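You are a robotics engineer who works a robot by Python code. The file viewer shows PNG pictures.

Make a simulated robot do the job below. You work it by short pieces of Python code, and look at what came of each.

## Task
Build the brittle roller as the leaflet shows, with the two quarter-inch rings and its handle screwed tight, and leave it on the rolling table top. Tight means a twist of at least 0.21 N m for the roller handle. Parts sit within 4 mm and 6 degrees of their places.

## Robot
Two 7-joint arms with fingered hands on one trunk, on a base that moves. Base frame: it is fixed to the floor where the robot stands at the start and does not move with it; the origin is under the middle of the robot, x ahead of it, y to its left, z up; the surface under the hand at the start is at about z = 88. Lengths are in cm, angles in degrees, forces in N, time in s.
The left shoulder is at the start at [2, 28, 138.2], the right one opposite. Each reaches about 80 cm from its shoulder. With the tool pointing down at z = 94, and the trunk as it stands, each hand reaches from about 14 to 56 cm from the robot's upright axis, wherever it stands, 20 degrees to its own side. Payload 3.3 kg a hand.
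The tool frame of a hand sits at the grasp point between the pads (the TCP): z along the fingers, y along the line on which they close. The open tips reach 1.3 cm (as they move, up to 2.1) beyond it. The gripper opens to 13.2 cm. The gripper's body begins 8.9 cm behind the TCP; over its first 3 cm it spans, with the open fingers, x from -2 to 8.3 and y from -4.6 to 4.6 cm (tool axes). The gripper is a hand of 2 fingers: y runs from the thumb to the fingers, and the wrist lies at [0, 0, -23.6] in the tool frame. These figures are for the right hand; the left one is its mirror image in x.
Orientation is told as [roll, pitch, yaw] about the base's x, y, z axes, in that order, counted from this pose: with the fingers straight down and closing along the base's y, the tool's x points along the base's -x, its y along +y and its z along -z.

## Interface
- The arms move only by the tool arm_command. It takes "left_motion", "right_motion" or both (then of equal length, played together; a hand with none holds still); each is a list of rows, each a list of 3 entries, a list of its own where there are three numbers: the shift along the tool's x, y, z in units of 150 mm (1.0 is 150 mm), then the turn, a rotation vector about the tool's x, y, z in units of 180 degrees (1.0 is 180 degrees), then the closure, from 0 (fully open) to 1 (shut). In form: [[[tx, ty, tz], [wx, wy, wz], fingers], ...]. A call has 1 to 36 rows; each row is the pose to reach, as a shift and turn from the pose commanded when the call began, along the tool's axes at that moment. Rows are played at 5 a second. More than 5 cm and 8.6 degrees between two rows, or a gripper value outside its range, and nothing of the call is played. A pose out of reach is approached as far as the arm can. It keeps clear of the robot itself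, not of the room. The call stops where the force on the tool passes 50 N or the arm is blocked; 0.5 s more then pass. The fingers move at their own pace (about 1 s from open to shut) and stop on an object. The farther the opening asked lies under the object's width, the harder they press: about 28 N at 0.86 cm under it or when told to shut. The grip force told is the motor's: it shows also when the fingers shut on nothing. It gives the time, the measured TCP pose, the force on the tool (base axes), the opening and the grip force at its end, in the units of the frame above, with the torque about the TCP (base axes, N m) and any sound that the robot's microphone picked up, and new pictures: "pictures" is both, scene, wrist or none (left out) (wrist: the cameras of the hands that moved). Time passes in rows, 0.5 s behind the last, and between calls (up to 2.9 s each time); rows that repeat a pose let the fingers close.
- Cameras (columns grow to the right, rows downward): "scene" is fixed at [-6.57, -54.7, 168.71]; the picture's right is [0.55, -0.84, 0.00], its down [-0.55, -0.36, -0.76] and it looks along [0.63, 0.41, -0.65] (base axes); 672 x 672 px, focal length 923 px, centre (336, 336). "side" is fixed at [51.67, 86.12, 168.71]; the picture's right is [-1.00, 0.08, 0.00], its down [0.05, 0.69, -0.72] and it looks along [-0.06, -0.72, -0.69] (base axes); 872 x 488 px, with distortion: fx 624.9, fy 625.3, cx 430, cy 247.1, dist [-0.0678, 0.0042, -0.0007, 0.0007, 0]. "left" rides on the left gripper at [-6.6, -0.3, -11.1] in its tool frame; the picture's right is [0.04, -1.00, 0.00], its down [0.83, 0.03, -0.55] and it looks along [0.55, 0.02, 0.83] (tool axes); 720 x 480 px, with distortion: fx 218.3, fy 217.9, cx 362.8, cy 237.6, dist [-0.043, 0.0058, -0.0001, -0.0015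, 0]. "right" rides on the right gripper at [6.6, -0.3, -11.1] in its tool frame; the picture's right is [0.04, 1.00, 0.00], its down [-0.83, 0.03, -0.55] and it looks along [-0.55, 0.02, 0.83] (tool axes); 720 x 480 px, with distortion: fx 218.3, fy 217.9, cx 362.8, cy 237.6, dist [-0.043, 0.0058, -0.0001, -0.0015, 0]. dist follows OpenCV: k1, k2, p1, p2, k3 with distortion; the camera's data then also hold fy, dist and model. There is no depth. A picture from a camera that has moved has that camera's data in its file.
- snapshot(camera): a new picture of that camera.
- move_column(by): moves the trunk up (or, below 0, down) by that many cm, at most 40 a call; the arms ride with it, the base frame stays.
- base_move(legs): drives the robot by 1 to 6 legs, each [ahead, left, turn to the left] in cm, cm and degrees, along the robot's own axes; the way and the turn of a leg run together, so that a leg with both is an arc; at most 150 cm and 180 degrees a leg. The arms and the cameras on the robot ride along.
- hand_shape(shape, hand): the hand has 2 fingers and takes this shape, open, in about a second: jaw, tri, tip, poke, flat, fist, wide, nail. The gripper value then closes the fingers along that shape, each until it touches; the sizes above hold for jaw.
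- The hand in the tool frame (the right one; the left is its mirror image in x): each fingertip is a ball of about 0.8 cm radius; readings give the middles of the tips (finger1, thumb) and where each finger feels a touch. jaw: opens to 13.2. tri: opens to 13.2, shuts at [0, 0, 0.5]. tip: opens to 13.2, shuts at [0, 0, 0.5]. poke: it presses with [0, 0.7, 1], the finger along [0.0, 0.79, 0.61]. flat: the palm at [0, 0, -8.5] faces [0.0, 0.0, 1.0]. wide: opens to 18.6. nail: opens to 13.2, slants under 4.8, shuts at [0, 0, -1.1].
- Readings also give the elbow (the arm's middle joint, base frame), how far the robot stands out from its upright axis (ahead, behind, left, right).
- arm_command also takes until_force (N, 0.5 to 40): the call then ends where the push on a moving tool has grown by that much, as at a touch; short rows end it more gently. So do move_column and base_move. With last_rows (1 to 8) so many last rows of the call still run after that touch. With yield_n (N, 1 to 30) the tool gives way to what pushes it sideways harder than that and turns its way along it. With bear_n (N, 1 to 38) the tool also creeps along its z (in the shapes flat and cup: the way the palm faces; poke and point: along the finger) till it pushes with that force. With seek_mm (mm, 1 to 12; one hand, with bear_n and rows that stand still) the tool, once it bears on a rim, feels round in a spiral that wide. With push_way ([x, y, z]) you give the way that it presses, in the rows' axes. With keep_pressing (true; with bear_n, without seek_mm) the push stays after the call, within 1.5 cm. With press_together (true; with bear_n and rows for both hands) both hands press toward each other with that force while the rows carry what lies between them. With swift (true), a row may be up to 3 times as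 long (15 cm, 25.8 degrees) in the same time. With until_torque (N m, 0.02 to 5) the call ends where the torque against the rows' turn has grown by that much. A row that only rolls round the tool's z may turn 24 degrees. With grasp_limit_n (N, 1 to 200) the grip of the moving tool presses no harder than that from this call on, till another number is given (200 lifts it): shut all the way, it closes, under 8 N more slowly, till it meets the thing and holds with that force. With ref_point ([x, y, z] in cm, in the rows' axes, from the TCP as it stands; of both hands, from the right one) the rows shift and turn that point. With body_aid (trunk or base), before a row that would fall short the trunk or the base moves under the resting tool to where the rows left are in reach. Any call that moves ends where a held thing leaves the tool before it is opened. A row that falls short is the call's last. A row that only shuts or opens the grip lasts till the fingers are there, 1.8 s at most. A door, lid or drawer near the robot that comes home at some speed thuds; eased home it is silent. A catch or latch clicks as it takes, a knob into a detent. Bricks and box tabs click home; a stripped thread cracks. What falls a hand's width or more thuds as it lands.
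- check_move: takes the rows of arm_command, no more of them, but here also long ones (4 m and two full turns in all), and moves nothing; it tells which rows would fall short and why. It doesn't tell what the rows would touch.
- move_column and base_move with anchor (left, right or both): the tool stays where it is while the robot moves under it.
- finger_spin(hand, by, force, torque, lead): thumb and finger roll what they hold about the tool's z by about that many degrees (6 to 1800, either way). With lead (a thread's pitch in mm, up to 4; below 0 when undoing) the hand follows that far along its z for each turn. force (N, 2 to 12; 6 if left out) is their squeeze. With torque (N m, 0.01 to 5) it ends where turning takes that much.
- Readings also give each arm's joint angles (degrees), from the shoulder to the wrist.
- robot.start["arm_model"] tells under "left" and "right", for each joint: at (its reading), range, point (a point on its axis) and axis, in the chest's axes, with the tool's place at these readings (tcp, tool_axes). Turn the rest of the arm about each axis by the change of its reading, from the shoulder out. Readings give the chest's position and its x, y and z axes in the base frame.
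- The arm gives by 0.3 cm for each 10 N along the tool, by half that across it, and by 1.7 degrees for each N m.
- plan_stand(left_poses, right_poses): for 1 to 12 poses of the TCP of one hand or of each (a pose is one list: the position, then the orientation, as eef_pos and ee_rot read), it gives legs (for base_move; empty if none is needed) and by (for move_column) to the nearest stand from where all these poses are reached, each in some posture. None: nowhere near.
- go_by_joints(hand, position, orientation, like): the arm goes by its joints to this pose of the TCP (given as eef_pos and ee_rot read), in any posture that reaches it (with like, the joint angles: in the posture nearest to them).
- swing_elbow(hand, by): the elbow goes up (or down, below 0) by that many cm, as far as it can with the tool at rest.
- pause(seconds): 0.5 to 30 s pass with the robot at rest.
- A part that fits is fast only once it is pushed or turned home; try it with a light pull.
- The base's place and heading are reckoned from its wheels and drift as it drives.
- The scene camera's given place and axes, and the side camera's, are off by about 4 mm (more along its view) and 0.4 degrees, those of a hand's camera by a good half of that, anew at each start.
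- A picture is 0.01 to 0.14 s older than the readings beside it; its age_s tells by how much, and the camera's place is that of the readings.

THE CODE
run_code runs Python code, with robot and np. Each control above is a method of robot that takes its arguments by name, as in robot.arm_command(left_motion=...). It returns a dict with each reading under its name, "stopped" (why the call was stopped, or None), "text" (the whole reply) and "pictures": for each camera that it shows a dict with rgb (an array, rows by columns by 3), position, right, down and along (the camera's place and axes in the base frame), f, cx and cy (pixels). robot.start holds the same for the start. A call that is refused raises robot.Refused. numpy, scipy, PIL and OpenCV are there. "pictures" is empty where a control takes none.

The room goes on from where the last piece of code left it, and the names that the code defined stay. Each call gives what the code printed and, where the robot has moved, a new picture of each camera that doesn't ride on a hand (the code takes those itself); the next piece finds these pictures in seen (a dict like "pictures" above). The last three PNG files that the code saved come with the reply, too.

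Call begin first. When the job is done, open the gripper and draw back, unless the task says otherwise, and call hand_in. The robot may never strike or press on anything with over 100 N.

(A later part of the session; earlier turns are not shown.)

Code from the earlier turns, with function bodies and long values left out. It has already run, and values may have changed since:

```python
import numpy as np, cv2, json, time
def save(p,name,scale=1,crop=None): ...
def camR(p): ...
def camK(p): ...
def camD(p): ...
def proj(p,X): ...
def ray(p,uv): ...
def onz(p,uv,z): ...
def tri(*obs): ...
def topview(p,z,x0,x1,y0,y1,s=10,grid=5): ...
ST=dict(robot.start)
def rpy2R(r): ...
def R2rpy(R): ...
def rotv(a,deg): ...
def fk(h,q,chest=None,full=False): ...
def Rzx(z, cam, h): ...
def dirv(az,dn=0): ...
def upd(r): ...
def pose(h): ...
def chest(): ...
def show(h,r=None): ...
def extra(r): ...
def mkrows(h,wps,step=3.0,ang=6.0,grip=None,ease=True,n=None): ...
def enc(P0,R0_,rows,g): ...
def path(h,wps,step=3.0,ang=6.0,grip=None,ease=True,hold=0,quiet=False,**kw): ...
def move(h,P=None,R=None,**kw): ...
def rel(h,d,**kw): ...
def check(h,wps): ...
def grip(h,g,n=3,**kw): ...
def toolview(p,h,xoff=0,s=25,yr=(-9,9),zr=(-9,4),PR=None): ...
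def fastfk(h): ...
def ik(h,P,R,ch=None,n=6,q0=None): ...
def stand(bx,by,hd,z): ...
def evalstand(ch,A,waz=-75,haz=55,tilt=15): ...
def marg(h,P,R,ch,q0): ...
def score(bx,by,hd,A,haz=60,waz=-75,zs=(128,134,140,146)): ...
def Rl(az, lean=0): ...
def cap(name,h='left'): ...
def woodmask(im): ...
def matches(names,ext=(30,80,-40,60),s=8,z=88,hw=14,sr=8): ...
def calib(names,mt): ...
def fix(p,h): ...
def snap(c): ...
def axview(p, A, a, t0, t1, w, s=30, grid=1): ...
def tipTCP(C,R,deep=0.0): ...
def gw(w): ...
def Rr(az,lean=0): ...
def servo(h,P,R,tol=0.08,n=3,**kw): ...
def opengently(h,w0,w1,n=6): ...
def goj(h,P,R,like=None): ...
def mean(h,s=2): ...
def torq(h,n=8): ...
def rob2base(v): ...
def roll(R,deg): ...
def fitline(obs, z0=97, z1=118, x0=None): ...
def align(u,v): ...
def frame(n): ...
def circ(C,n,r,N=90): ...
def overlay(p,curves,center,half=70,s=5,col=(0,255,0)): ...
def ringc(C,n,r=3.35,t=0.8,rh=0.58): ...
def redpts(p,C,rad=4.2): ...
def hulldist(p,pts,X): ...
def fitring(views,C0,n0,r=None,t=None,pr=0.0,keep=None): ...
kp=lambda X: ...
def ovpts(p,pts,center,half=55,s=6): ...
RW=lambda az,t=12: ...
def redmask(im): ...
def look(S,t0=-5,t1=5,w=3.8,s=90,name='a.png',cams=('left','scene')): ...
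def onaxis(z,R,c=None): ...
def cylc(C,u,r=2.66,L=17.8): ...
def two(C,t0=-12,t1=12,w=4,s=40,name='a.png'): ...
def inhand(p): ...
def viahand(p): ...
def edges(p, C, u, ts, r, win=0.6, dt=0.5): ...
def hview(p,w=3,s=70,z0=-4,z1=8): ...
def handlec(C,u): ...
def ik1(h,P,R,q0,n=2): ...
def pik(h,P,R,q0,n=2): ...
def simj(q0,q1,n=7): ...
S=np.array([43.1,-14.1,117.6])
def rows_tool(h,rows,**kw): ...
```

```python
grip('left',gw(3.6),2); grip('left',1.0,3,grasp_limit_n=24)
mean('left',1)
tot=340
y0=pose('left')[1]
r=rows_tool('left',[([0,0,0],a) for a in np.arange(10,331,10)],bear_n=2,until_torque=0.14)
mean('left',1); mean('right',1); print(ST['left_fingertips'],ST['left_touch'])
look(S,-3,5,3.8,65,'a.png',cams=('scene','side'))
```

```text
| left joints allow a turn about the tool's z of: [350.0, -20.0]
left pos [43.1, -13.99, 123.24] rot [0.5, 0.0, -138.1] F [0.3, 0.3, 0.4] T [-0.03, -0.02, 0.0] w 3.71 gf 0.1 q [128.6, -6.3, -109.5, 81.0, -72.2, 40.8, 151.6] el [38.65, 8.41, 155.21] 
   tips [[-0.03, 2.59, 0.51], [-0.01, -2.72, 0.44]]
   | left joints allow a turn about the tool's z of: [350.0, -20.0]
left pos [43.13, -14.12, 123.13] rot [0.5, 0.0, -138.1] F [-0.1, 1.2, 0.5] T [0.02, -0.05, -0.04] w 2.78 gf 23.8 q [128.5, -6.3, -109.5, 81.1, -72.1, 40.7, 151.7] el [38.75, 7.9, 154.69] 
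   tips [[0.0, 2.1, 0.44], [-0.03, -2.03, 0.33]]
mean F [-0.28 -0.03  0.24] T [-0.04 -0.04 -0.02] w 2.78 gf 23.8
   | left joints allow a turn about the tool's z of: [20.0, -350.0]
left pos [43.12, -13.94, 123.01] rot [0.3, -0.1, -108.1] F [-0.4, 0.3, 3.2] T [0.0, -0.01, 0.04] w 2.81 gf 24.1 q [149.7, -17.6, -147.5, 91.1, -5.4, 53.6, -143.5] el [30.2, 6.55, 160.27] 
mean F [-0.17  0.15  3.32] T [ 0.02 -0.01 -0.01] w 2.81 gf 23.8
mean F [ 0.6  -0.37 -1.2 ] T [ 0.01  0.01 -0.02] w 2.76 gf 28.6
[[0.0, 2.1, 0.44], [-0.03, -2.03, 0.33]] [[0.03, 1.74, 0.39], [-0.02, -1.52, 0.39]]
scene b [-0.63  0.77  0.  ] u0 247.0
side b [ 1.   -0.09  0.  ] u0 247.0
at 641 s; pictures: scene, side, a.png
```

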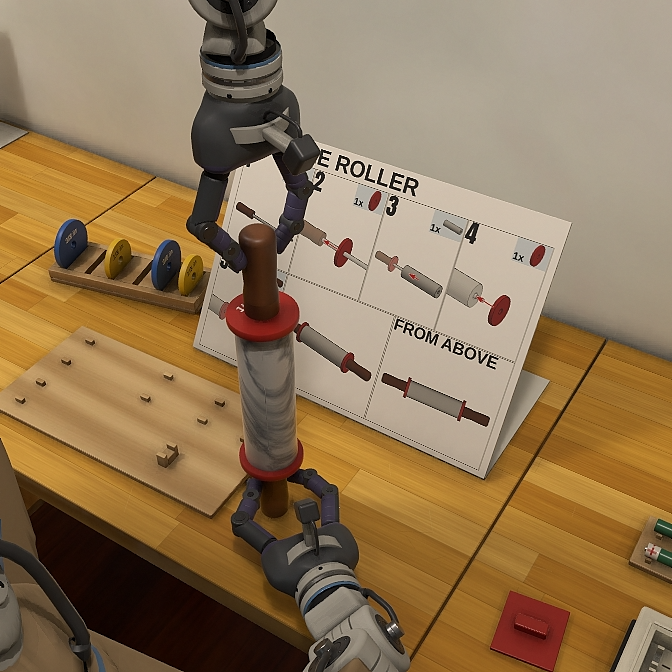

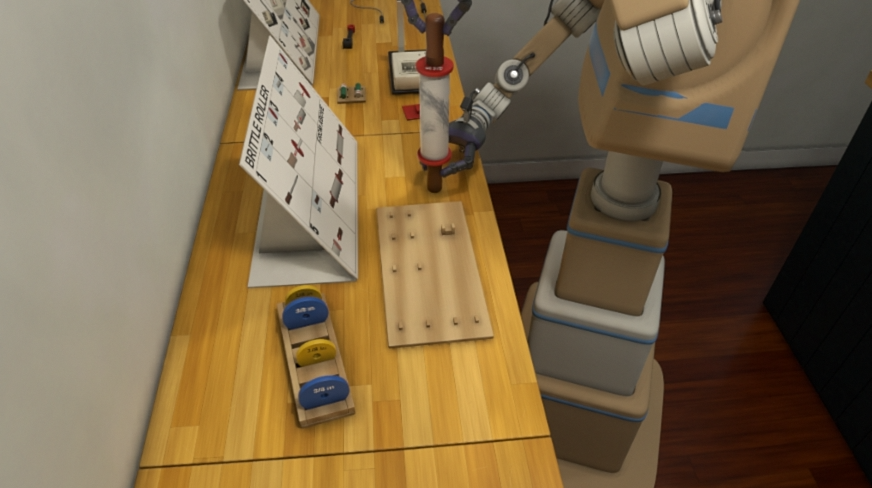

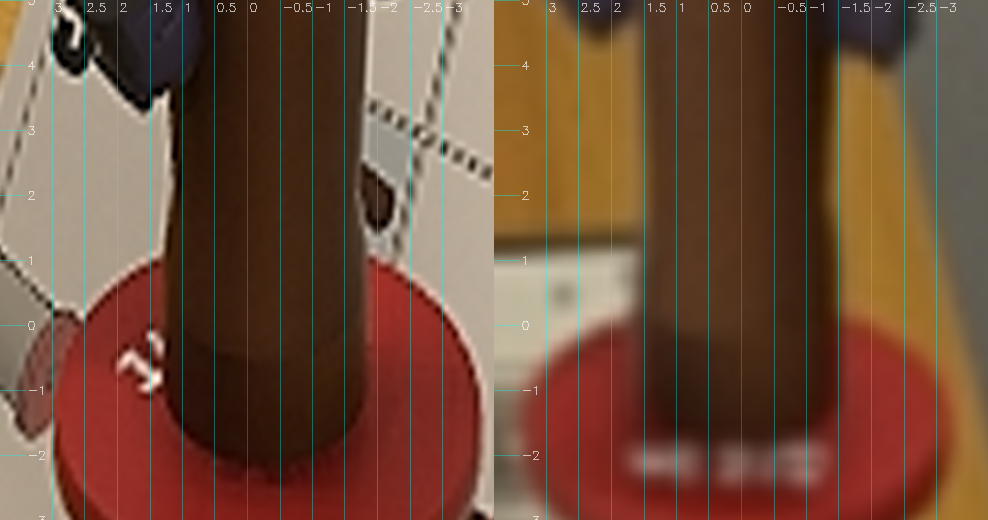

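```python
tot+=330
def yawof(R): return np.degrees(np.arctan2(R[1,0],R[0,0]))
def rewind(back):
    opengently('left',2.8,5.2,6)
    r=rows_tool('left',[([0,0,0],-a) for a in np.linspace(0,back,int(np.ceil(back/15))+1)[1:]])
    grip('left',gw(3.6),2); grip('left',1.0,3,grasp_limit_n=24); mean('left',1)
rewind(330)
r=rows_tool('left',[([0,0,0],a) for a in np.arange(10,331,10)],bear_n=2,until_torque=0.14)
mean('left',1); mean('right',1); print(ST['left_fingertips'],ST['left_touch'])
look(S,-3,5,3.8,65,'a.png',cams=('scene','side'))
```

```text
| left joints allow a turn about the tool's z of: [20.0, -350.0]
left pos [43.05, -14.01, 122.91] rot [0.3, 0.0, -107.6] F [0.0, 0.1, 0.0] T [-0.01, 0.0, -0.02] w 5.22 gf 0.0 q [149.6, -17.7, -147.5, 91.2, -5.4, 53.5, -143.2] el [30.2, 6.55, 160.27] 
   | left joints allow a turn about the tool's z of: [350.0, -20.0]
left pos [43.24, -13.93, 122.99] rot [0.2, 0.3, -137.6] F [-0.6, 0.8, -1.1] T [-0.04, -0.03, -0.02] w 5.23 gf 0.1 q [128.6, -6.5, -109.8, 81.0, -72.0, 40.9, 152.2] el [38.78, 7.78, 154.99] 
   | left joints allow a turn about the tool's z of: [350.0, -20.0]
left pos [43.25, -13.92, 122.97] rot [0.4, 0.1, -137.9] F [0.5, -0.1, 0.9] T [-0.02, 0.01, -0.01] w 3.7 gf 0.0 q [128.6, -6.5, -109.8, 81.1, -72.0, 40.9, 151.9] el [38.78, 7.78, 154.99] 
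   tips [[-0.04, 2.7, 0.48], [0.0, -2.73, 0.48]]
   | left joints allow a turn about the tool's z of: [350.0, -20.0]
left pos [43.12, -14.02, 122.88] rot [0.3, 0.2, -137.9] F [0.1, 0.2, 0.2] T [-0.01, 0.01, 0.01] w 2.7 gf 24.3 q [128.5, -6.4, -109.8, 81.2, -71.9, 40.8, 152.0] el [38.78, 7.89, 154.78] 
   tips [[0.03, 1.93, 0.47], [-0.05, -2.13, 0.43]]
mean F [ 0.22  0.18 -0.11] T [0. 0. 0.] w 2.69 gf 24.3
   | left joints allow a turn about the tool's z of: [20.0, -350.0]
left pos [43.2, -13.91, 122.78] rot [0.0, -0.2, -108.0] F [-0.8, 0.8, 3.0] T [0.02, -0.02, 0.06] w 2.69 gf 24.0 q [149.3, -17.5, -147.5, 91.0, -5.5, 53.7, -143.8] el [30.4, 6.65, 159.86] 
mean F [0.02 0.43 3.11] T [-0.02 -0.02  0.01] w 2.69 gf 24.0
mean F [ 0.15 -0.25 -1.22] T [ 0.01  0.06 -0.05] w 2.76 gf 27.8
[[0.03, 1.93, 0.47], [-0.05, -2.13, 0.43]] [[-0.07, 1.68, 0.56], [-0.09, -1.53, 0.43]]
scene b [-0.63  0.77  0.  ] u0 247.0
side b [ 1.   -0.09  0.  ] u0 247.0
at 661 s; pictures: scene, side, a.png
```

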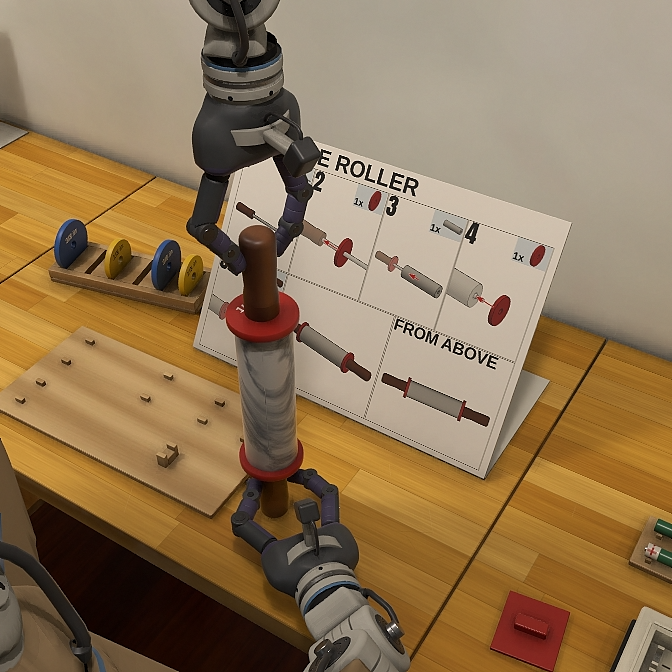

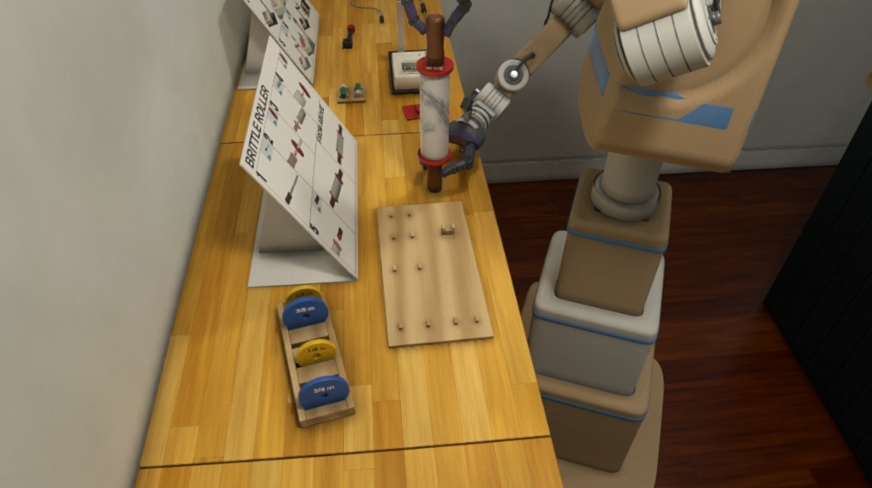

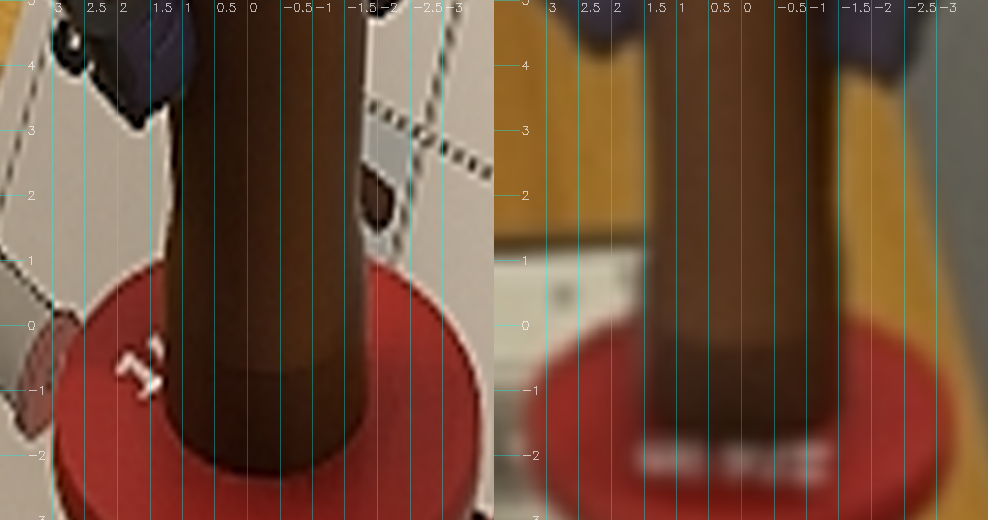

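```python
tot+=330
rewind(330)
T0=torq('left',8); Tr0=torq('right',8)
ya=yawof(pose('left')[1])
r=rows_tool('left',[([0,0,0],a) for a in np.arange(5,181,5)],bear_n=2,until_torque=0.14)
print('turned',(ya-yawof(pose('left')[1]))%360)
T1=torq('left',8); Tr1=torq('right',8); print(ST['left_fingertips'],ST['left_touch'])
look(S,-3,5,3.8,65,'a.png',cams=('scene','side'))
```

```text
| left joints allow a turn about the tool's z of: [20.0, -350.0]
left pos [43.0, -14.01, 122.62] rot [-0.1, -0.2, -107.7] F [-0.2, 0.1, -0.3] T [0.03, -0.02, 0.03] w 5.26 gf 0.1 q [149.2, -17.5, -147.5, 91.1, -5.6, 53.6, -143.5] el [30.66, 6.32, 160.14] 
   | left joints allow a turn about the tool's z of: [350.0, -20.0]
left pos [43.07, -14.22, 122.7] rot [0.2, 0.0, -137.7] F [-0.5, 0.6, 0.0] T [-0.02, -0.01, -0.01] w 5.23 gf 0.0 q [128.8, -6.6, -110.9, 81.4, -70.5, 41.4, 152.9] el [38.84, 7.7, 154.88] 
   | left joints allow a turn about the tool's z of: [350.0, -20.0]
left pos [43.07, -14.22, 122.72] rot [0.2, 0.0, -138.0] F [0.1, -0.7, -0.3] T [0.0, 0.02, 0.02] w 3.67 gf 0.0 q [128.8, -6.6, -110.8, 81.5, -70.4, 41.4, 152.7] el [38.84, 7.7, 154.88] 
   tips [[-0.02, 2.58, 0.48], [-0.02, -2.74, 0.56]]
   | left joints allow a turn about the tool's z of: [350.0, -20.0]
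left pos [43.07, -14.22, 122.66] rot [0.2, 0.0, -137.9] F [-0.4, 0.2, -0.2] T [-0.01, -0.02, 0.07] w 2.68 gf 23.2 q [128.7, -6.6, -110.8, 81.6, -70.4, 41.2, 152.8] el [38.84, 7.7, 154.88] 
   tips [[-0.07, 2.11, 0.46], [0.02, -2.01, 0.39]]
mean F [-0.17  0.12  0.15] T [ 0.02 -0.01  0.01] w 2.68 gf 23.4
torque [-0.01  0.01  0.04] [0.02 0.02 0.01]
torque [ 0.    0.01 -0.03] [0.02 0.02 0.02]
   | left joints allow a turn about the tool's z of: [170.0, -200.0]
left pos [43.17, -13.96, 122.64] rot [-0.1, 0.0, 42.1] F [-0.7, 0.0, 1.6] T [0.0, -0.01, 0.01] w 2.68 gf 23.9 q [143.7, -12.2, -135.6, 89.7, -28.4, 51.9, -5.5] el [33.39, 7.42, 159.15] 
turned 180.00000000000003
torque [0.02 0.03 0.03] [0.02 0.01 0.01]
torque [-0.    0.   -0.04] [0.01 0.02 0.02]
[[-0.07, 2.11, 0.46], [0.02, -2.01, 0.39]] [[0.05, 1.62, 0.59], [-0.01, -1.58, 0.39]]
scene b [-0.63  0.77  0.  ] u0 247.0
side b [ 1.   -0.09  0.  ] u0 247.0
at 696 s; pictures: scene, side, a.png
```

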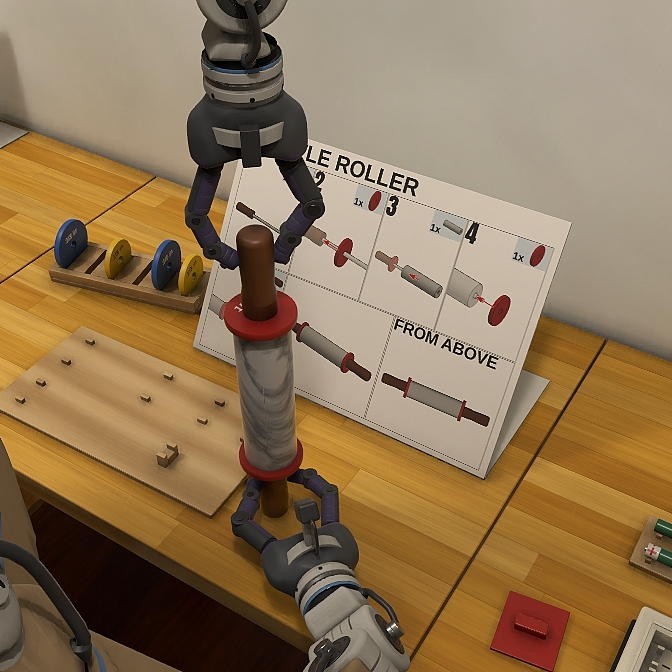

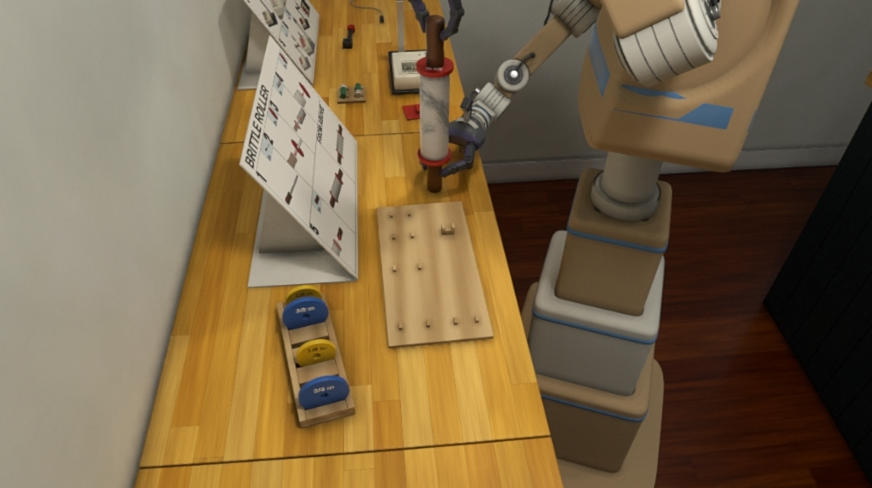

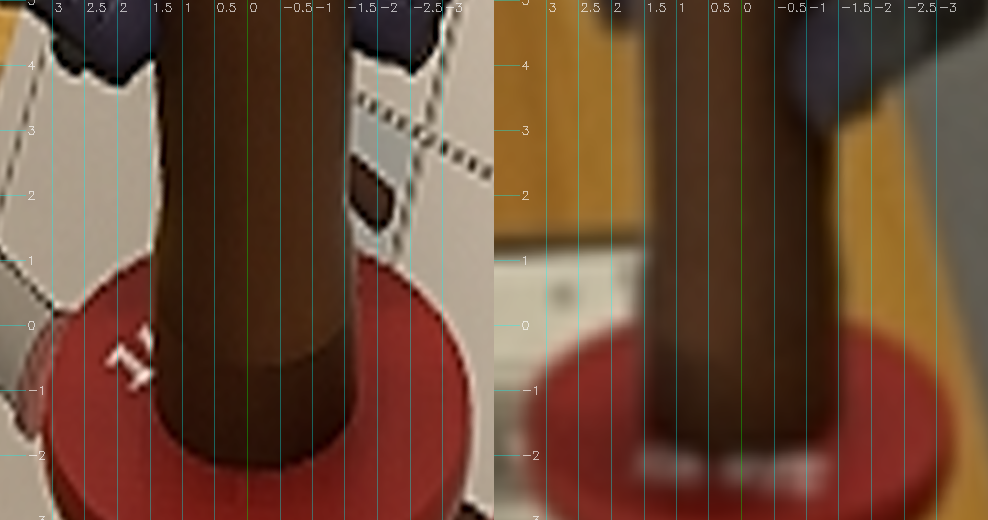

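```python
tot+=180
ya=yawof(pose('left')[1])
r=rows_tool('left',[([0,0,0],a) for a in np.arange(5,151,5)],bear_n=2,until_torque=0.14)
d=(ya-yawof(pose('left')[1]))%360; tot+=d; print('turned',d,tot)
T1=torq('left',8); Tr1=torq('right',8); print(ST['left_fingertips'],ST['left_touch'])
look(S,-3,5,3.8,65,'a.png',cams=('scene','side'))
```

```text
| left joints allow a turn about the tool's z of: [20.0, -350.0]
left pos [43.08, -13.96, 122.55] rot [0.1, -0.5, -108.1] F [-0.4, 0.2, 4.1] T [0.02, 0.04, 0.04] w 2.69 gf 24.3 q [149.1, -17.5, -147.5, 91.5, -5.5, 52.9, -143.8] el [30.82, 6.4, 159.97] 
turned 150.29999999999995 1330.3
torque [0.01 0.03 0.03] [0.01 0.01 0.01]
torque [-0.01 -0.   -0.03] [0.01 0.03 0.02]
[[-0.07, 2.11, 0.46], [0.02, -2.01, 0.39]] [[0.03, 1.6, 0.48], [-0.02, -1.45, 0.41]]
scene b [-0.63  0.77  0.  ] u0 247.0
side b [ 1.   -0.09  0.  ] u0 247.0
at 711 s; pictures: scene, side, a.png
```

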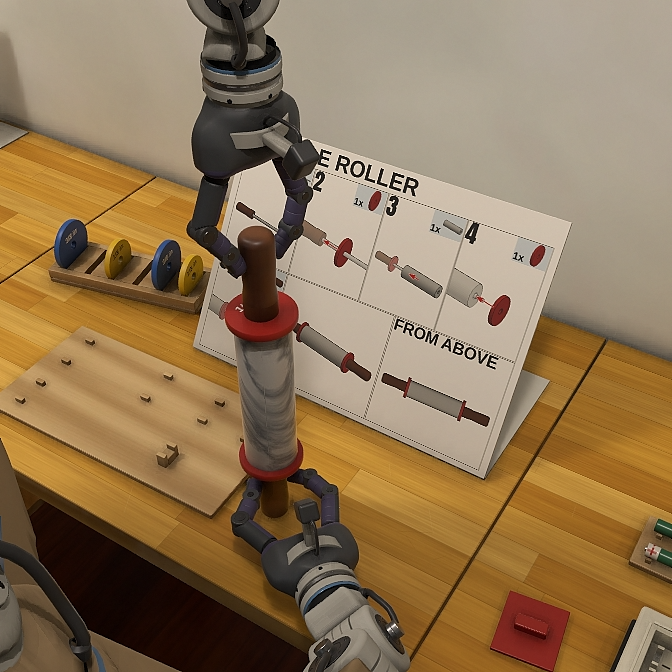

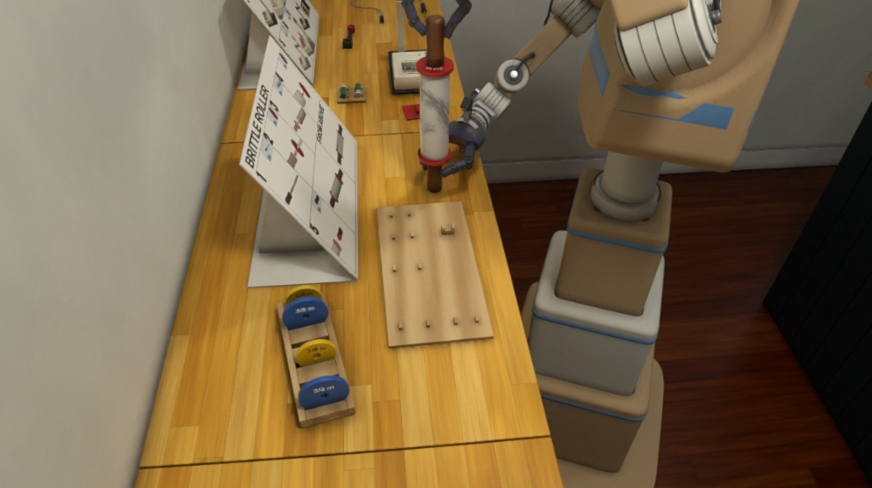

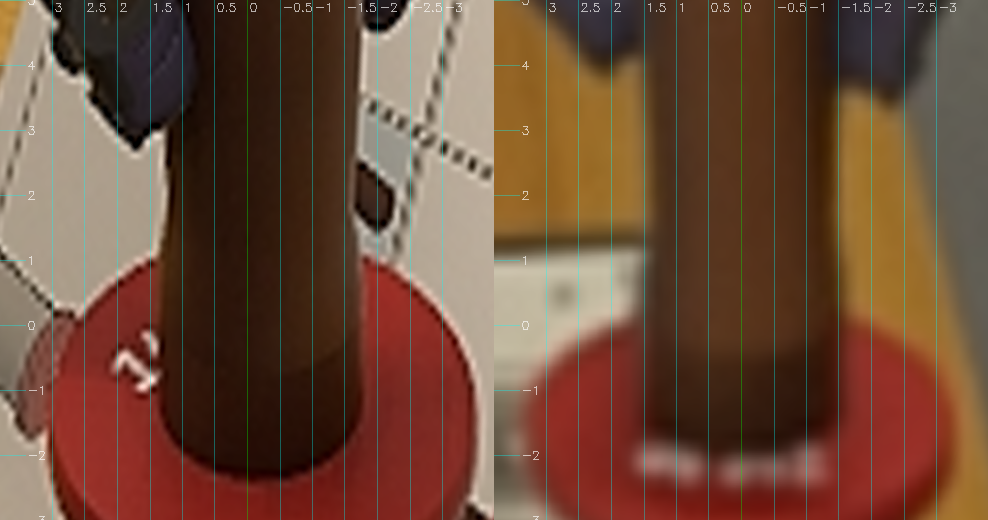

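```python
def rewind(back,up=0):
    opengently('left',2.8,5.2,6)
    n=int(np.ceil(back/15))
    r=rows_tool('left',[([0,0,-up*k/n],-back*k/n) for k in range(1,n+1)])
    grip('left',gw(3.6),2); grip('left',1.0,3,grasp_limit_n=26); mean('left',1)
rewind(330,0.5)
ya=yawof(pose('left')[1])
r=rows_tool('left',[([0,0,0],a) for a in np.arange(5,181,5)],bear_n=2,until_torque=0.14)
d=(ya-yawof(pose('left')[1]))%360; tot+=d; print('turned',d,tot)
T1=torq('left',8); Tr1=torq('right',8); print(ST['left_fingertips'],ST['left_touch'])
look(S,-3,5,3.8,65,'a.png',cams=('scene','side'))
```

```text
| left joints allow a turn about the tool's z of: [20.0, -350.0]
left pos [43.1, -14.03, 122.44] rot [0.1, -0.5, -108.0] F [0.0, -0.2, -0.1] T [-0.02, 0.0, 0.0] w 5.22 gf 0.2 q [149.0, -17.6, -147.5, 91.3, -5.5, 52.9, -143.6] el [30.82, 6.4, 159.97] 
   | left joints allow a turn about the tool's z of: [350.0, -20.0]
left pos [43.05, -14.04, 122.99] rot [0.5, 0.2, -137.8] F [0.4, 1.0, 0.3] T [0.0, -0.02, 0.0] w 5.21 gf 0.0 q [128.3, -6.2, -109.5, 81.5, -71.9, 40.4, 152.3] el [38.84, 7.87, 155.03] 
   | left joints allow a turn about the tool's z of: [350.0, -20.0]
left pos [43.06, -14.04, 122.98] rot [0.4, 0.1, -138.0] F [-0.6, 1.1, -0.7] T [0.01, -0.05, 0.04] w 3.72 gf 0.1 q [128.3, -6.2, -109.5, 81.5, -71.8, 40.4, 152.2] el [38.84, 7.87, 155.03] 
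   tips [[0.03, 2.59, 0.55], [-0.03, -2.67, 0.44]]
   | left joints allow a turn about the tool's z of: [350.0, -20.0]
left pos [43.13, -14.09, 122.92] rot [0.4, 0.1, -138.0] F [0.2, 0.2, -0.3] T [0.02, 0.01, -0.03] w 2.8 gf 25.9 q [128.3, -6.2, -109.5, 81.6, -71.8, 40.3, 152.3] el [38.84, 7.87, 155.03] 
   tips [[0.07, 2.13, 0.35], [-0.02, -1.99, 0.35]]
mean F [-0.15 -0.06 -0.18] T [ 0.01  0.01 -0.03] w 2.8 gf 25.4
   | left joints allow a turn about the tool's z of: [210.0, -160.0]
   | stopped in row 30 (left hand): the torque grew by the amount asked; the commanded pose is now the measured one
left pos [43.09, -13.96, 122.8] rot [-0.2, 0.0, 81.8] F [-0.3, -0.2, 1.3] T [0.01, 0.01, -0.04] w 2.99 gf 26.2 q [140.2, -9.9, -128.7, 87.9, -41.4, 50.3, 27.3] el [34.8, 7.66, 158.67] STOPPED: stopped in row 30 (left hand): the torque grew by the amount asked; the commanded pose is now the measured one
turned 140.20000000000002 1470.5
torque [ 0.   -0.03 -0.01] [0.02 0.04 0.01]
torque [-0.11 -0.15  0.02] [0.02 0.02 0.03]
[[0.02, 3.54, 0.53], [0.0, -0.77, 0.53]] [[0.0, 1.58, 0.43], [0.02, -1.55, 0.46]]
scene b [-0.63  0.77  0.  ] u0 247.0
side b [ 1.   -0.09  0.  ] u0 247.0
at 737 s; pictures: scene, side, a.png
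```

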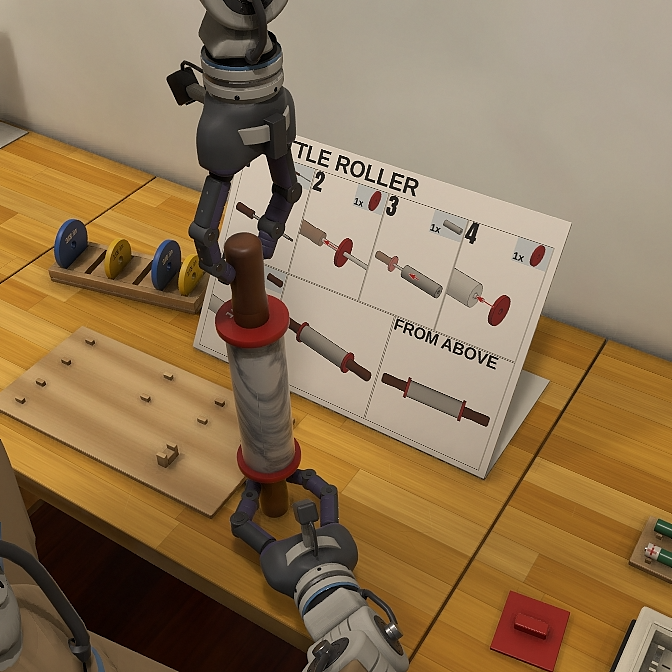

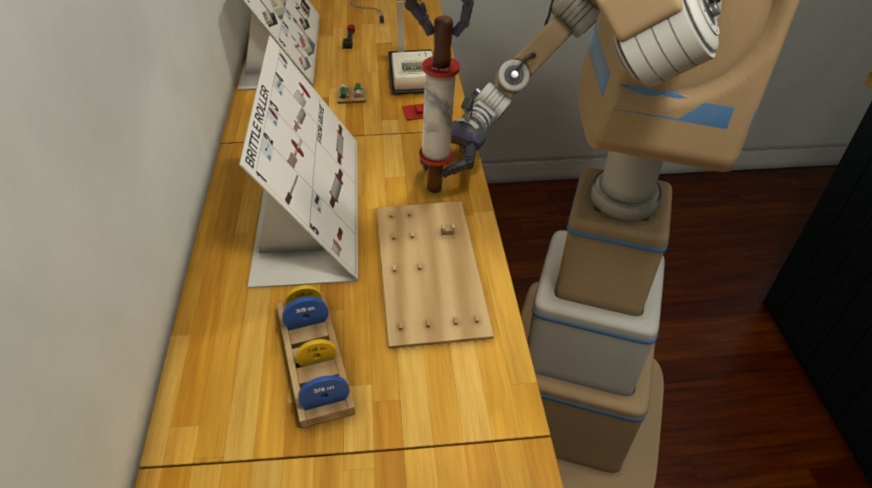

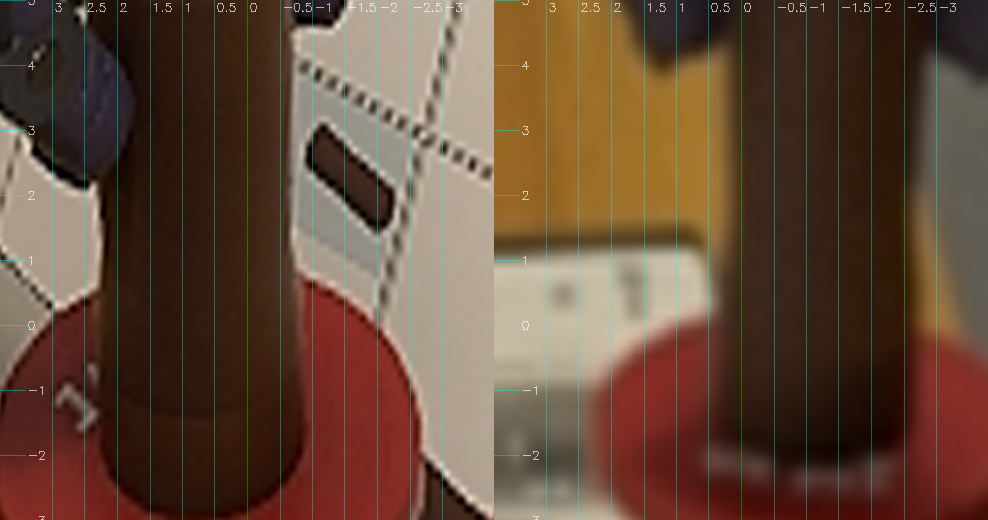

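```python
mean('left',1); mean('right',1); show('right'); show('left')
print(ST['right_fingertips'],ST['right_touch']); print(ST['left_fingertips'],ST['left_touch'])
print(pose('left')[1].round(2)); print(pose('right')[1].round(2))
pl=cap('l','left'); pr=cap('r','right')
save(np.hstack([pl['rgb'],pr['rgb']]),'b.png')
look(np.array([43.1,-14.1,88.]),-2,40,5,22,'a.png',cams=('scene','side'))
```

```text
mean F [ 1.18 -0.58  0.03] T [-0.03 -0.04  0.01] w 2.59 gf 26.0
mean F [-4.37  0.77 -1.3 ] T [-0.12 -0.16  0.01] w 2.73 gf 28.1
right pos [42.53, -14.43, 93.08] rot [1.4, 83.1, -123.9] F [-3.4, 1.0, -1.8] T [-0.12, -0.16, 0.01] w 2.73 gf 28.1 q [30.7, 18.1, -78.6, 57.8, -5.0, 37.5, 119.9] el [9.95, -41.43, 113.75] 
left pos [43.16, -13.94, 122.95] rot [-0.3, 0.0, 81.9] F [1.5, -0.8, 1.0] T [-0.03, -0.03, 0.0] w 2.59 gf 25.3 q [140.1, -10.0, -128.7, 87.9, -41.4, 50.2, 27.3] el [34.92, 7.72, 158.22] 
[[-0.01, 2.02, 0.37], [0.02, -2.06, 0.43]] [[-0.01, 1.62, 0.4], [0.03, -1.64, 0.38]]
[[0.02, 3.54, 0.53], [0.0, -0.77, 0.53]] [[0.0, 1.58, 0.43], [0.02, -1.55, 0.46]]
[[-0.14 -0.99  0.01]
 [-0.99  0.14 -0.  ]
 [ 0.   -0.01 -1.  ]]
[[ 0.07  0.82  0.57]
 [ 0.1  -0.58  0.81]
 [ 0.99  0.   -0.12]]
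scene b [-0.63  0.77  0.  ] u0 110
side b [ 1.   -0.09  0.  ] u0 110
at 739 s; pictures: scene, side, b.png, a.png
```

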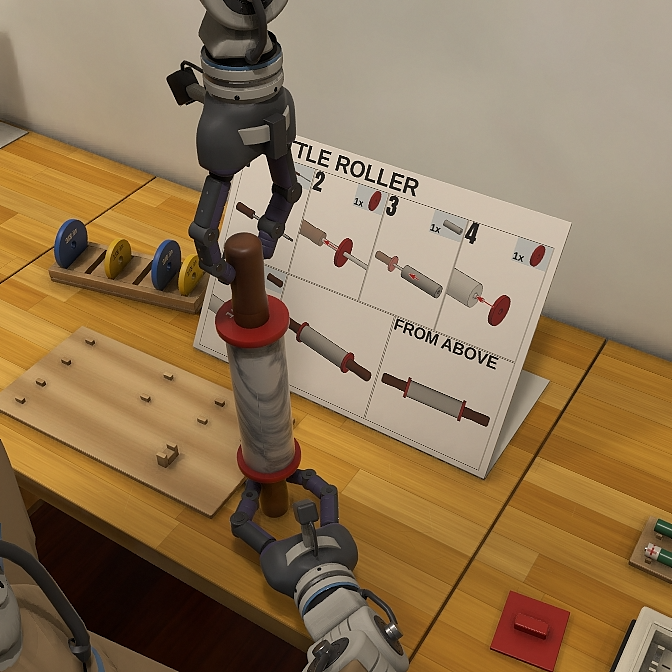

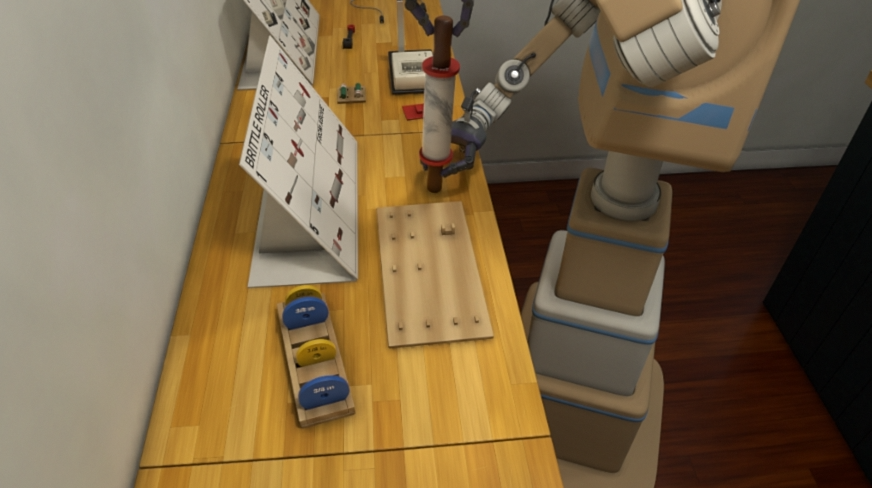

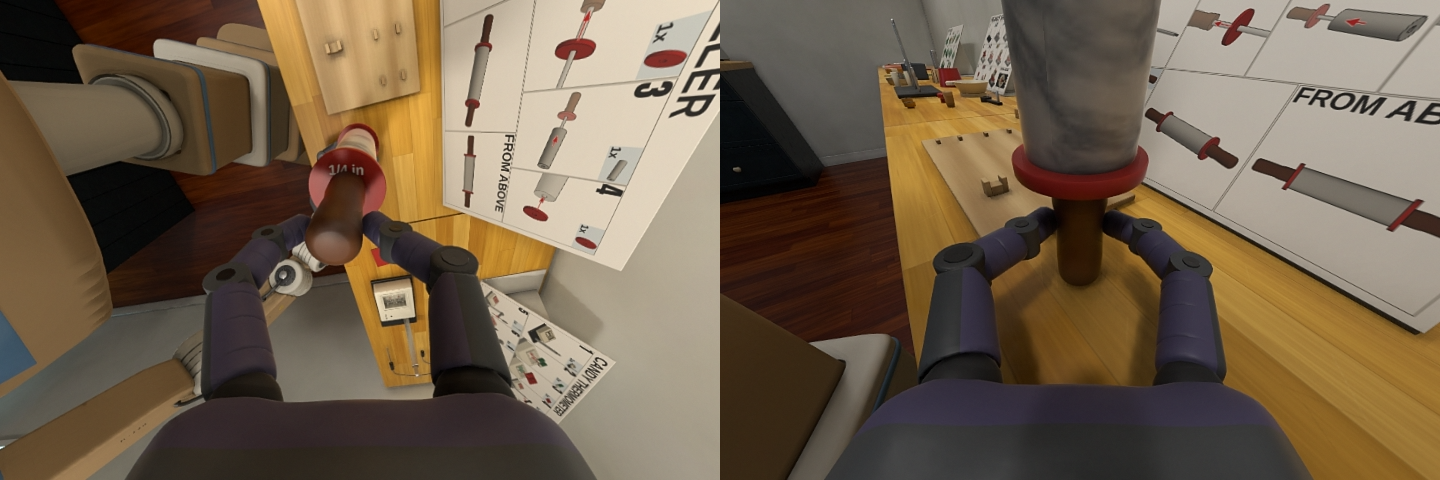

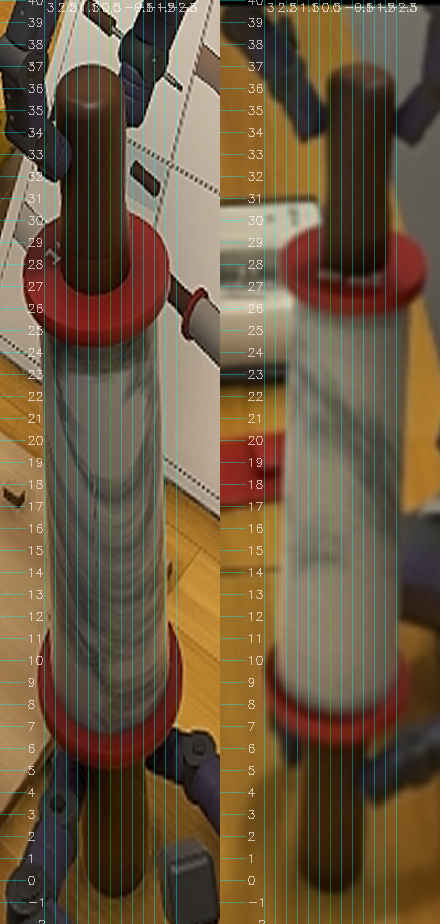

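```python
for k in range(3):
    r=rows_tool('left',[([0,-0.2,0],0),([0,-0.4,0],0),([0,-0.4,0],0)])
    F,T=mean('left',1); Fr,Tr=mean('right',1); print('  tips',ST['left_fingertips'])
look(np.array([43.1,-14.1,88.]),-2,40,5,22,'a.png',cams=('scene','side'))
```

```text
| left joints allow a turn about the tool's z of: [210.0, -160.0]
left pos [43.61, -14.01, 122.87] rot [-0.2, 0.0, 81.8] F [0.7, 0.2, 0.8] T [0.02, -0.01, 0.0] w 2.59 gf 25.8 q [138.4, -9.6, -127.0, 86.3, -45.4, 49.7, 24.5] el [35.89, 8.03, 158.42] 
mean F [ 0.96 -0.35  0.61] T [0.01 0.   0.01] w 2.59 gf 26.3
mean F [-2.79  0.53 -1.52] T [-0.06 -0.11 -0.01] w 2.73 gf 28.4
  tips [[0.02, 3.54, 0.53], [0.0, -0.77, 0.53]]
   | left joints allow a turn about the tool's z of: [210.0, -160.0]
left pos [43.93, -14.15, 122.91] rot [-0.2, 0.0, 81.8] F [0.5, -0.3, 0.6] T [0.02, 0.04, -0.03] w 2.59 gf 25.8 q [138.1, -9.8, -127.8, 85.2, -45.3, 50.2, 23.7] el [35.8, 7.54, 157.65] 
mean F [0.52 0.13 0.72] T [0.02 0.02 0.  ] w 2.6 gf 26.2
mean F [-1.6   0.55 -1.81] T [-0.03 -0.03  0.  ] w 2.73 gf 28.0
  tips [[0.02, 3.54, 0.53], [0.0, -0.77, 0.53]]
   | left joints allow a turn about the tool's z of: [210.0, -170.0]
left pos [44.36, -14.2, 122.82] rot [-0.2, 0.0, 81.8] F [-0.1, -0.9, 0.1] T [-0.02, 0.02, -0.04] w 2.6 gf 26.2 q [138.0, -10.0, -128.3, 84.5, -45.3, 50.6, 23.1] el [35.64, 7.64, 158.01] 
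mean F [-0.06 -0.12  0.51] T [-0.01  0.04  0.03] w 2.63 gf 26.0
mean F [-0.37  0.3  -2.16] T [-0.01  0.   -0.04] w 2.73 gf 28.2
  tips [[0.02, 3.54, 0.53], [0.0, -0.77, 0.53]]
scene b [-0.63  0.77  0.  ] u0 110
side b [ 1.   -0.09  0.  ] u0 110
at 747 s; pictures: scene, side, a.png
```

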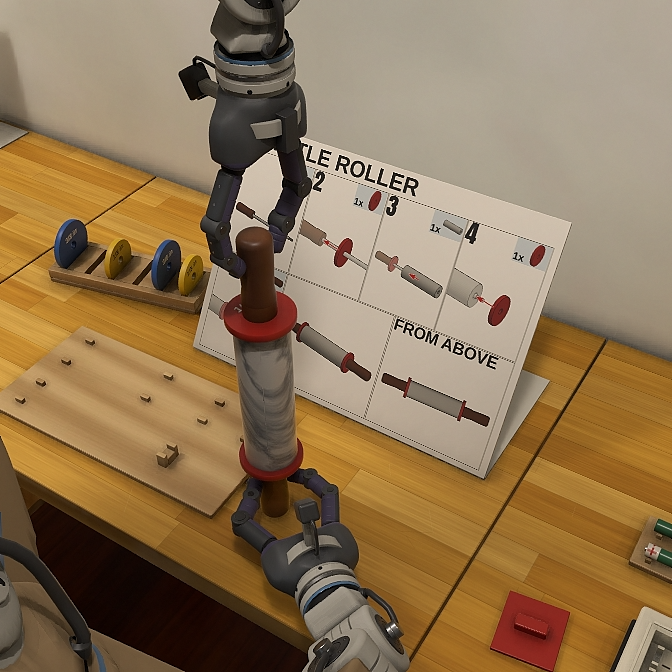

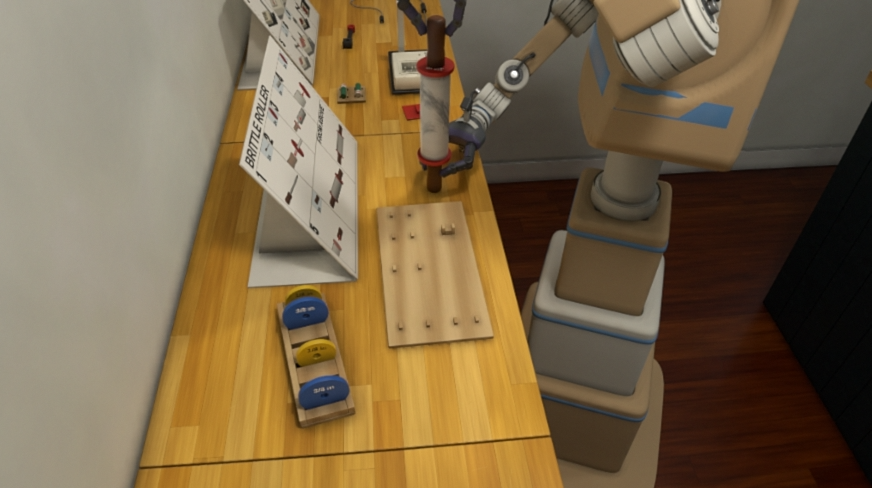

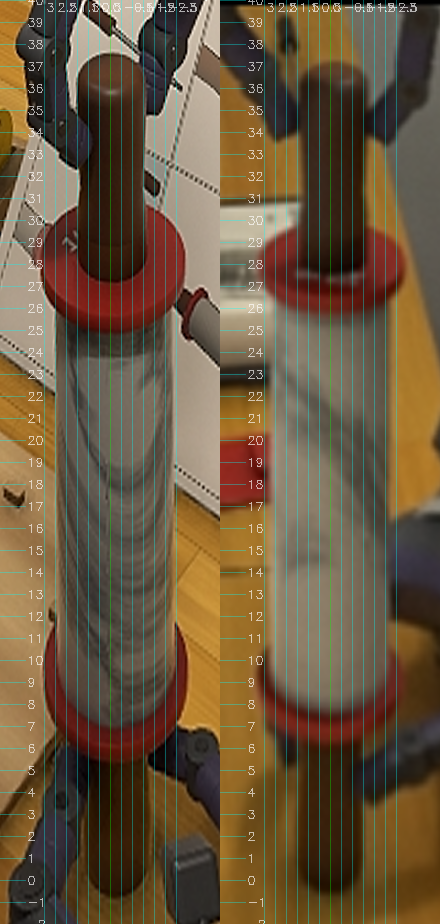

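```python
r=rows_tool('left',[([0,0.3,0],0),([0,0.6,0],0),([0,0.6,0],0)])
opengently('left',2.8,7.0,8); print(ST['left_fingertips'])
P,R=pose('left'); move('left',np.array([43.12,-14.05,122.9]),None,step=0.3)
mean('right',1); print(ST['right_fingertips'])
look(S,-3,9,3.8,55,'a.png',cams=('left','scene','side'))
```

```text
| left joints allow a turn about the tool's z of: [210.0, -160.0]
left pos [43.79, -13.95, 122.81] rot [-0.2, 0.1, 81.9] F [1.0, -0.5, -0.3] T [0.01, -0.05, 0.0] w 2.65 gf 25.7 q [138.3, -9.6, -127.3, 85.9, -45.5, 49.8, 24.1] el [35.92, 7.6, 158.11] 
   | left joints allow a turn about the tool's z of: [210.0, -160.0]
left pos [43.75, -13.96, 122.86] rot [-0.2, 0.0, 81.8] F [1.2, -0.1, 0.0] T [-0.02, 0.02, -0.01] w 7.04 gf 0.1 q [138.4, -9.6, -127.2, 85.9, -45.5, 49.9, 24.1] el [35.6, 7.74, 157.93] 
[[-0.03, 4.36, 0.59], [0.02, -4.32, 0.5]]
   | left joints allow a turn about the tool's z of: [210.0, -160.0]
left pos [43.18, -14.14, 122.83] rot [-0.3, 0.0, 81.8] F [-0.1, 0.2, 0.0] T [0.01, 0.0, 0.0] w 7.05 gf 0.1 q [138.7, -9.6, -126.2, 86.8, -45.8, 49.5, 25.0] el [35.54, 7.93, 158.25] 
mean F [ 0.06  0.02 -2.09] T [-0.04 -0.01  0.01] w 2.7 gf 27.5
[[0.01, 2.14, 0.55], [0.03, -1.9, 0.38]]
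left b [ 0.98 -0.22  0.  ] u0 209.0
scene b [-0.63  0.77  0.  ] u0 209.0
side b [ 1.   -0.09  0.  ] u0 209.0
at 753 s; pictures: scene, side, a.png
```

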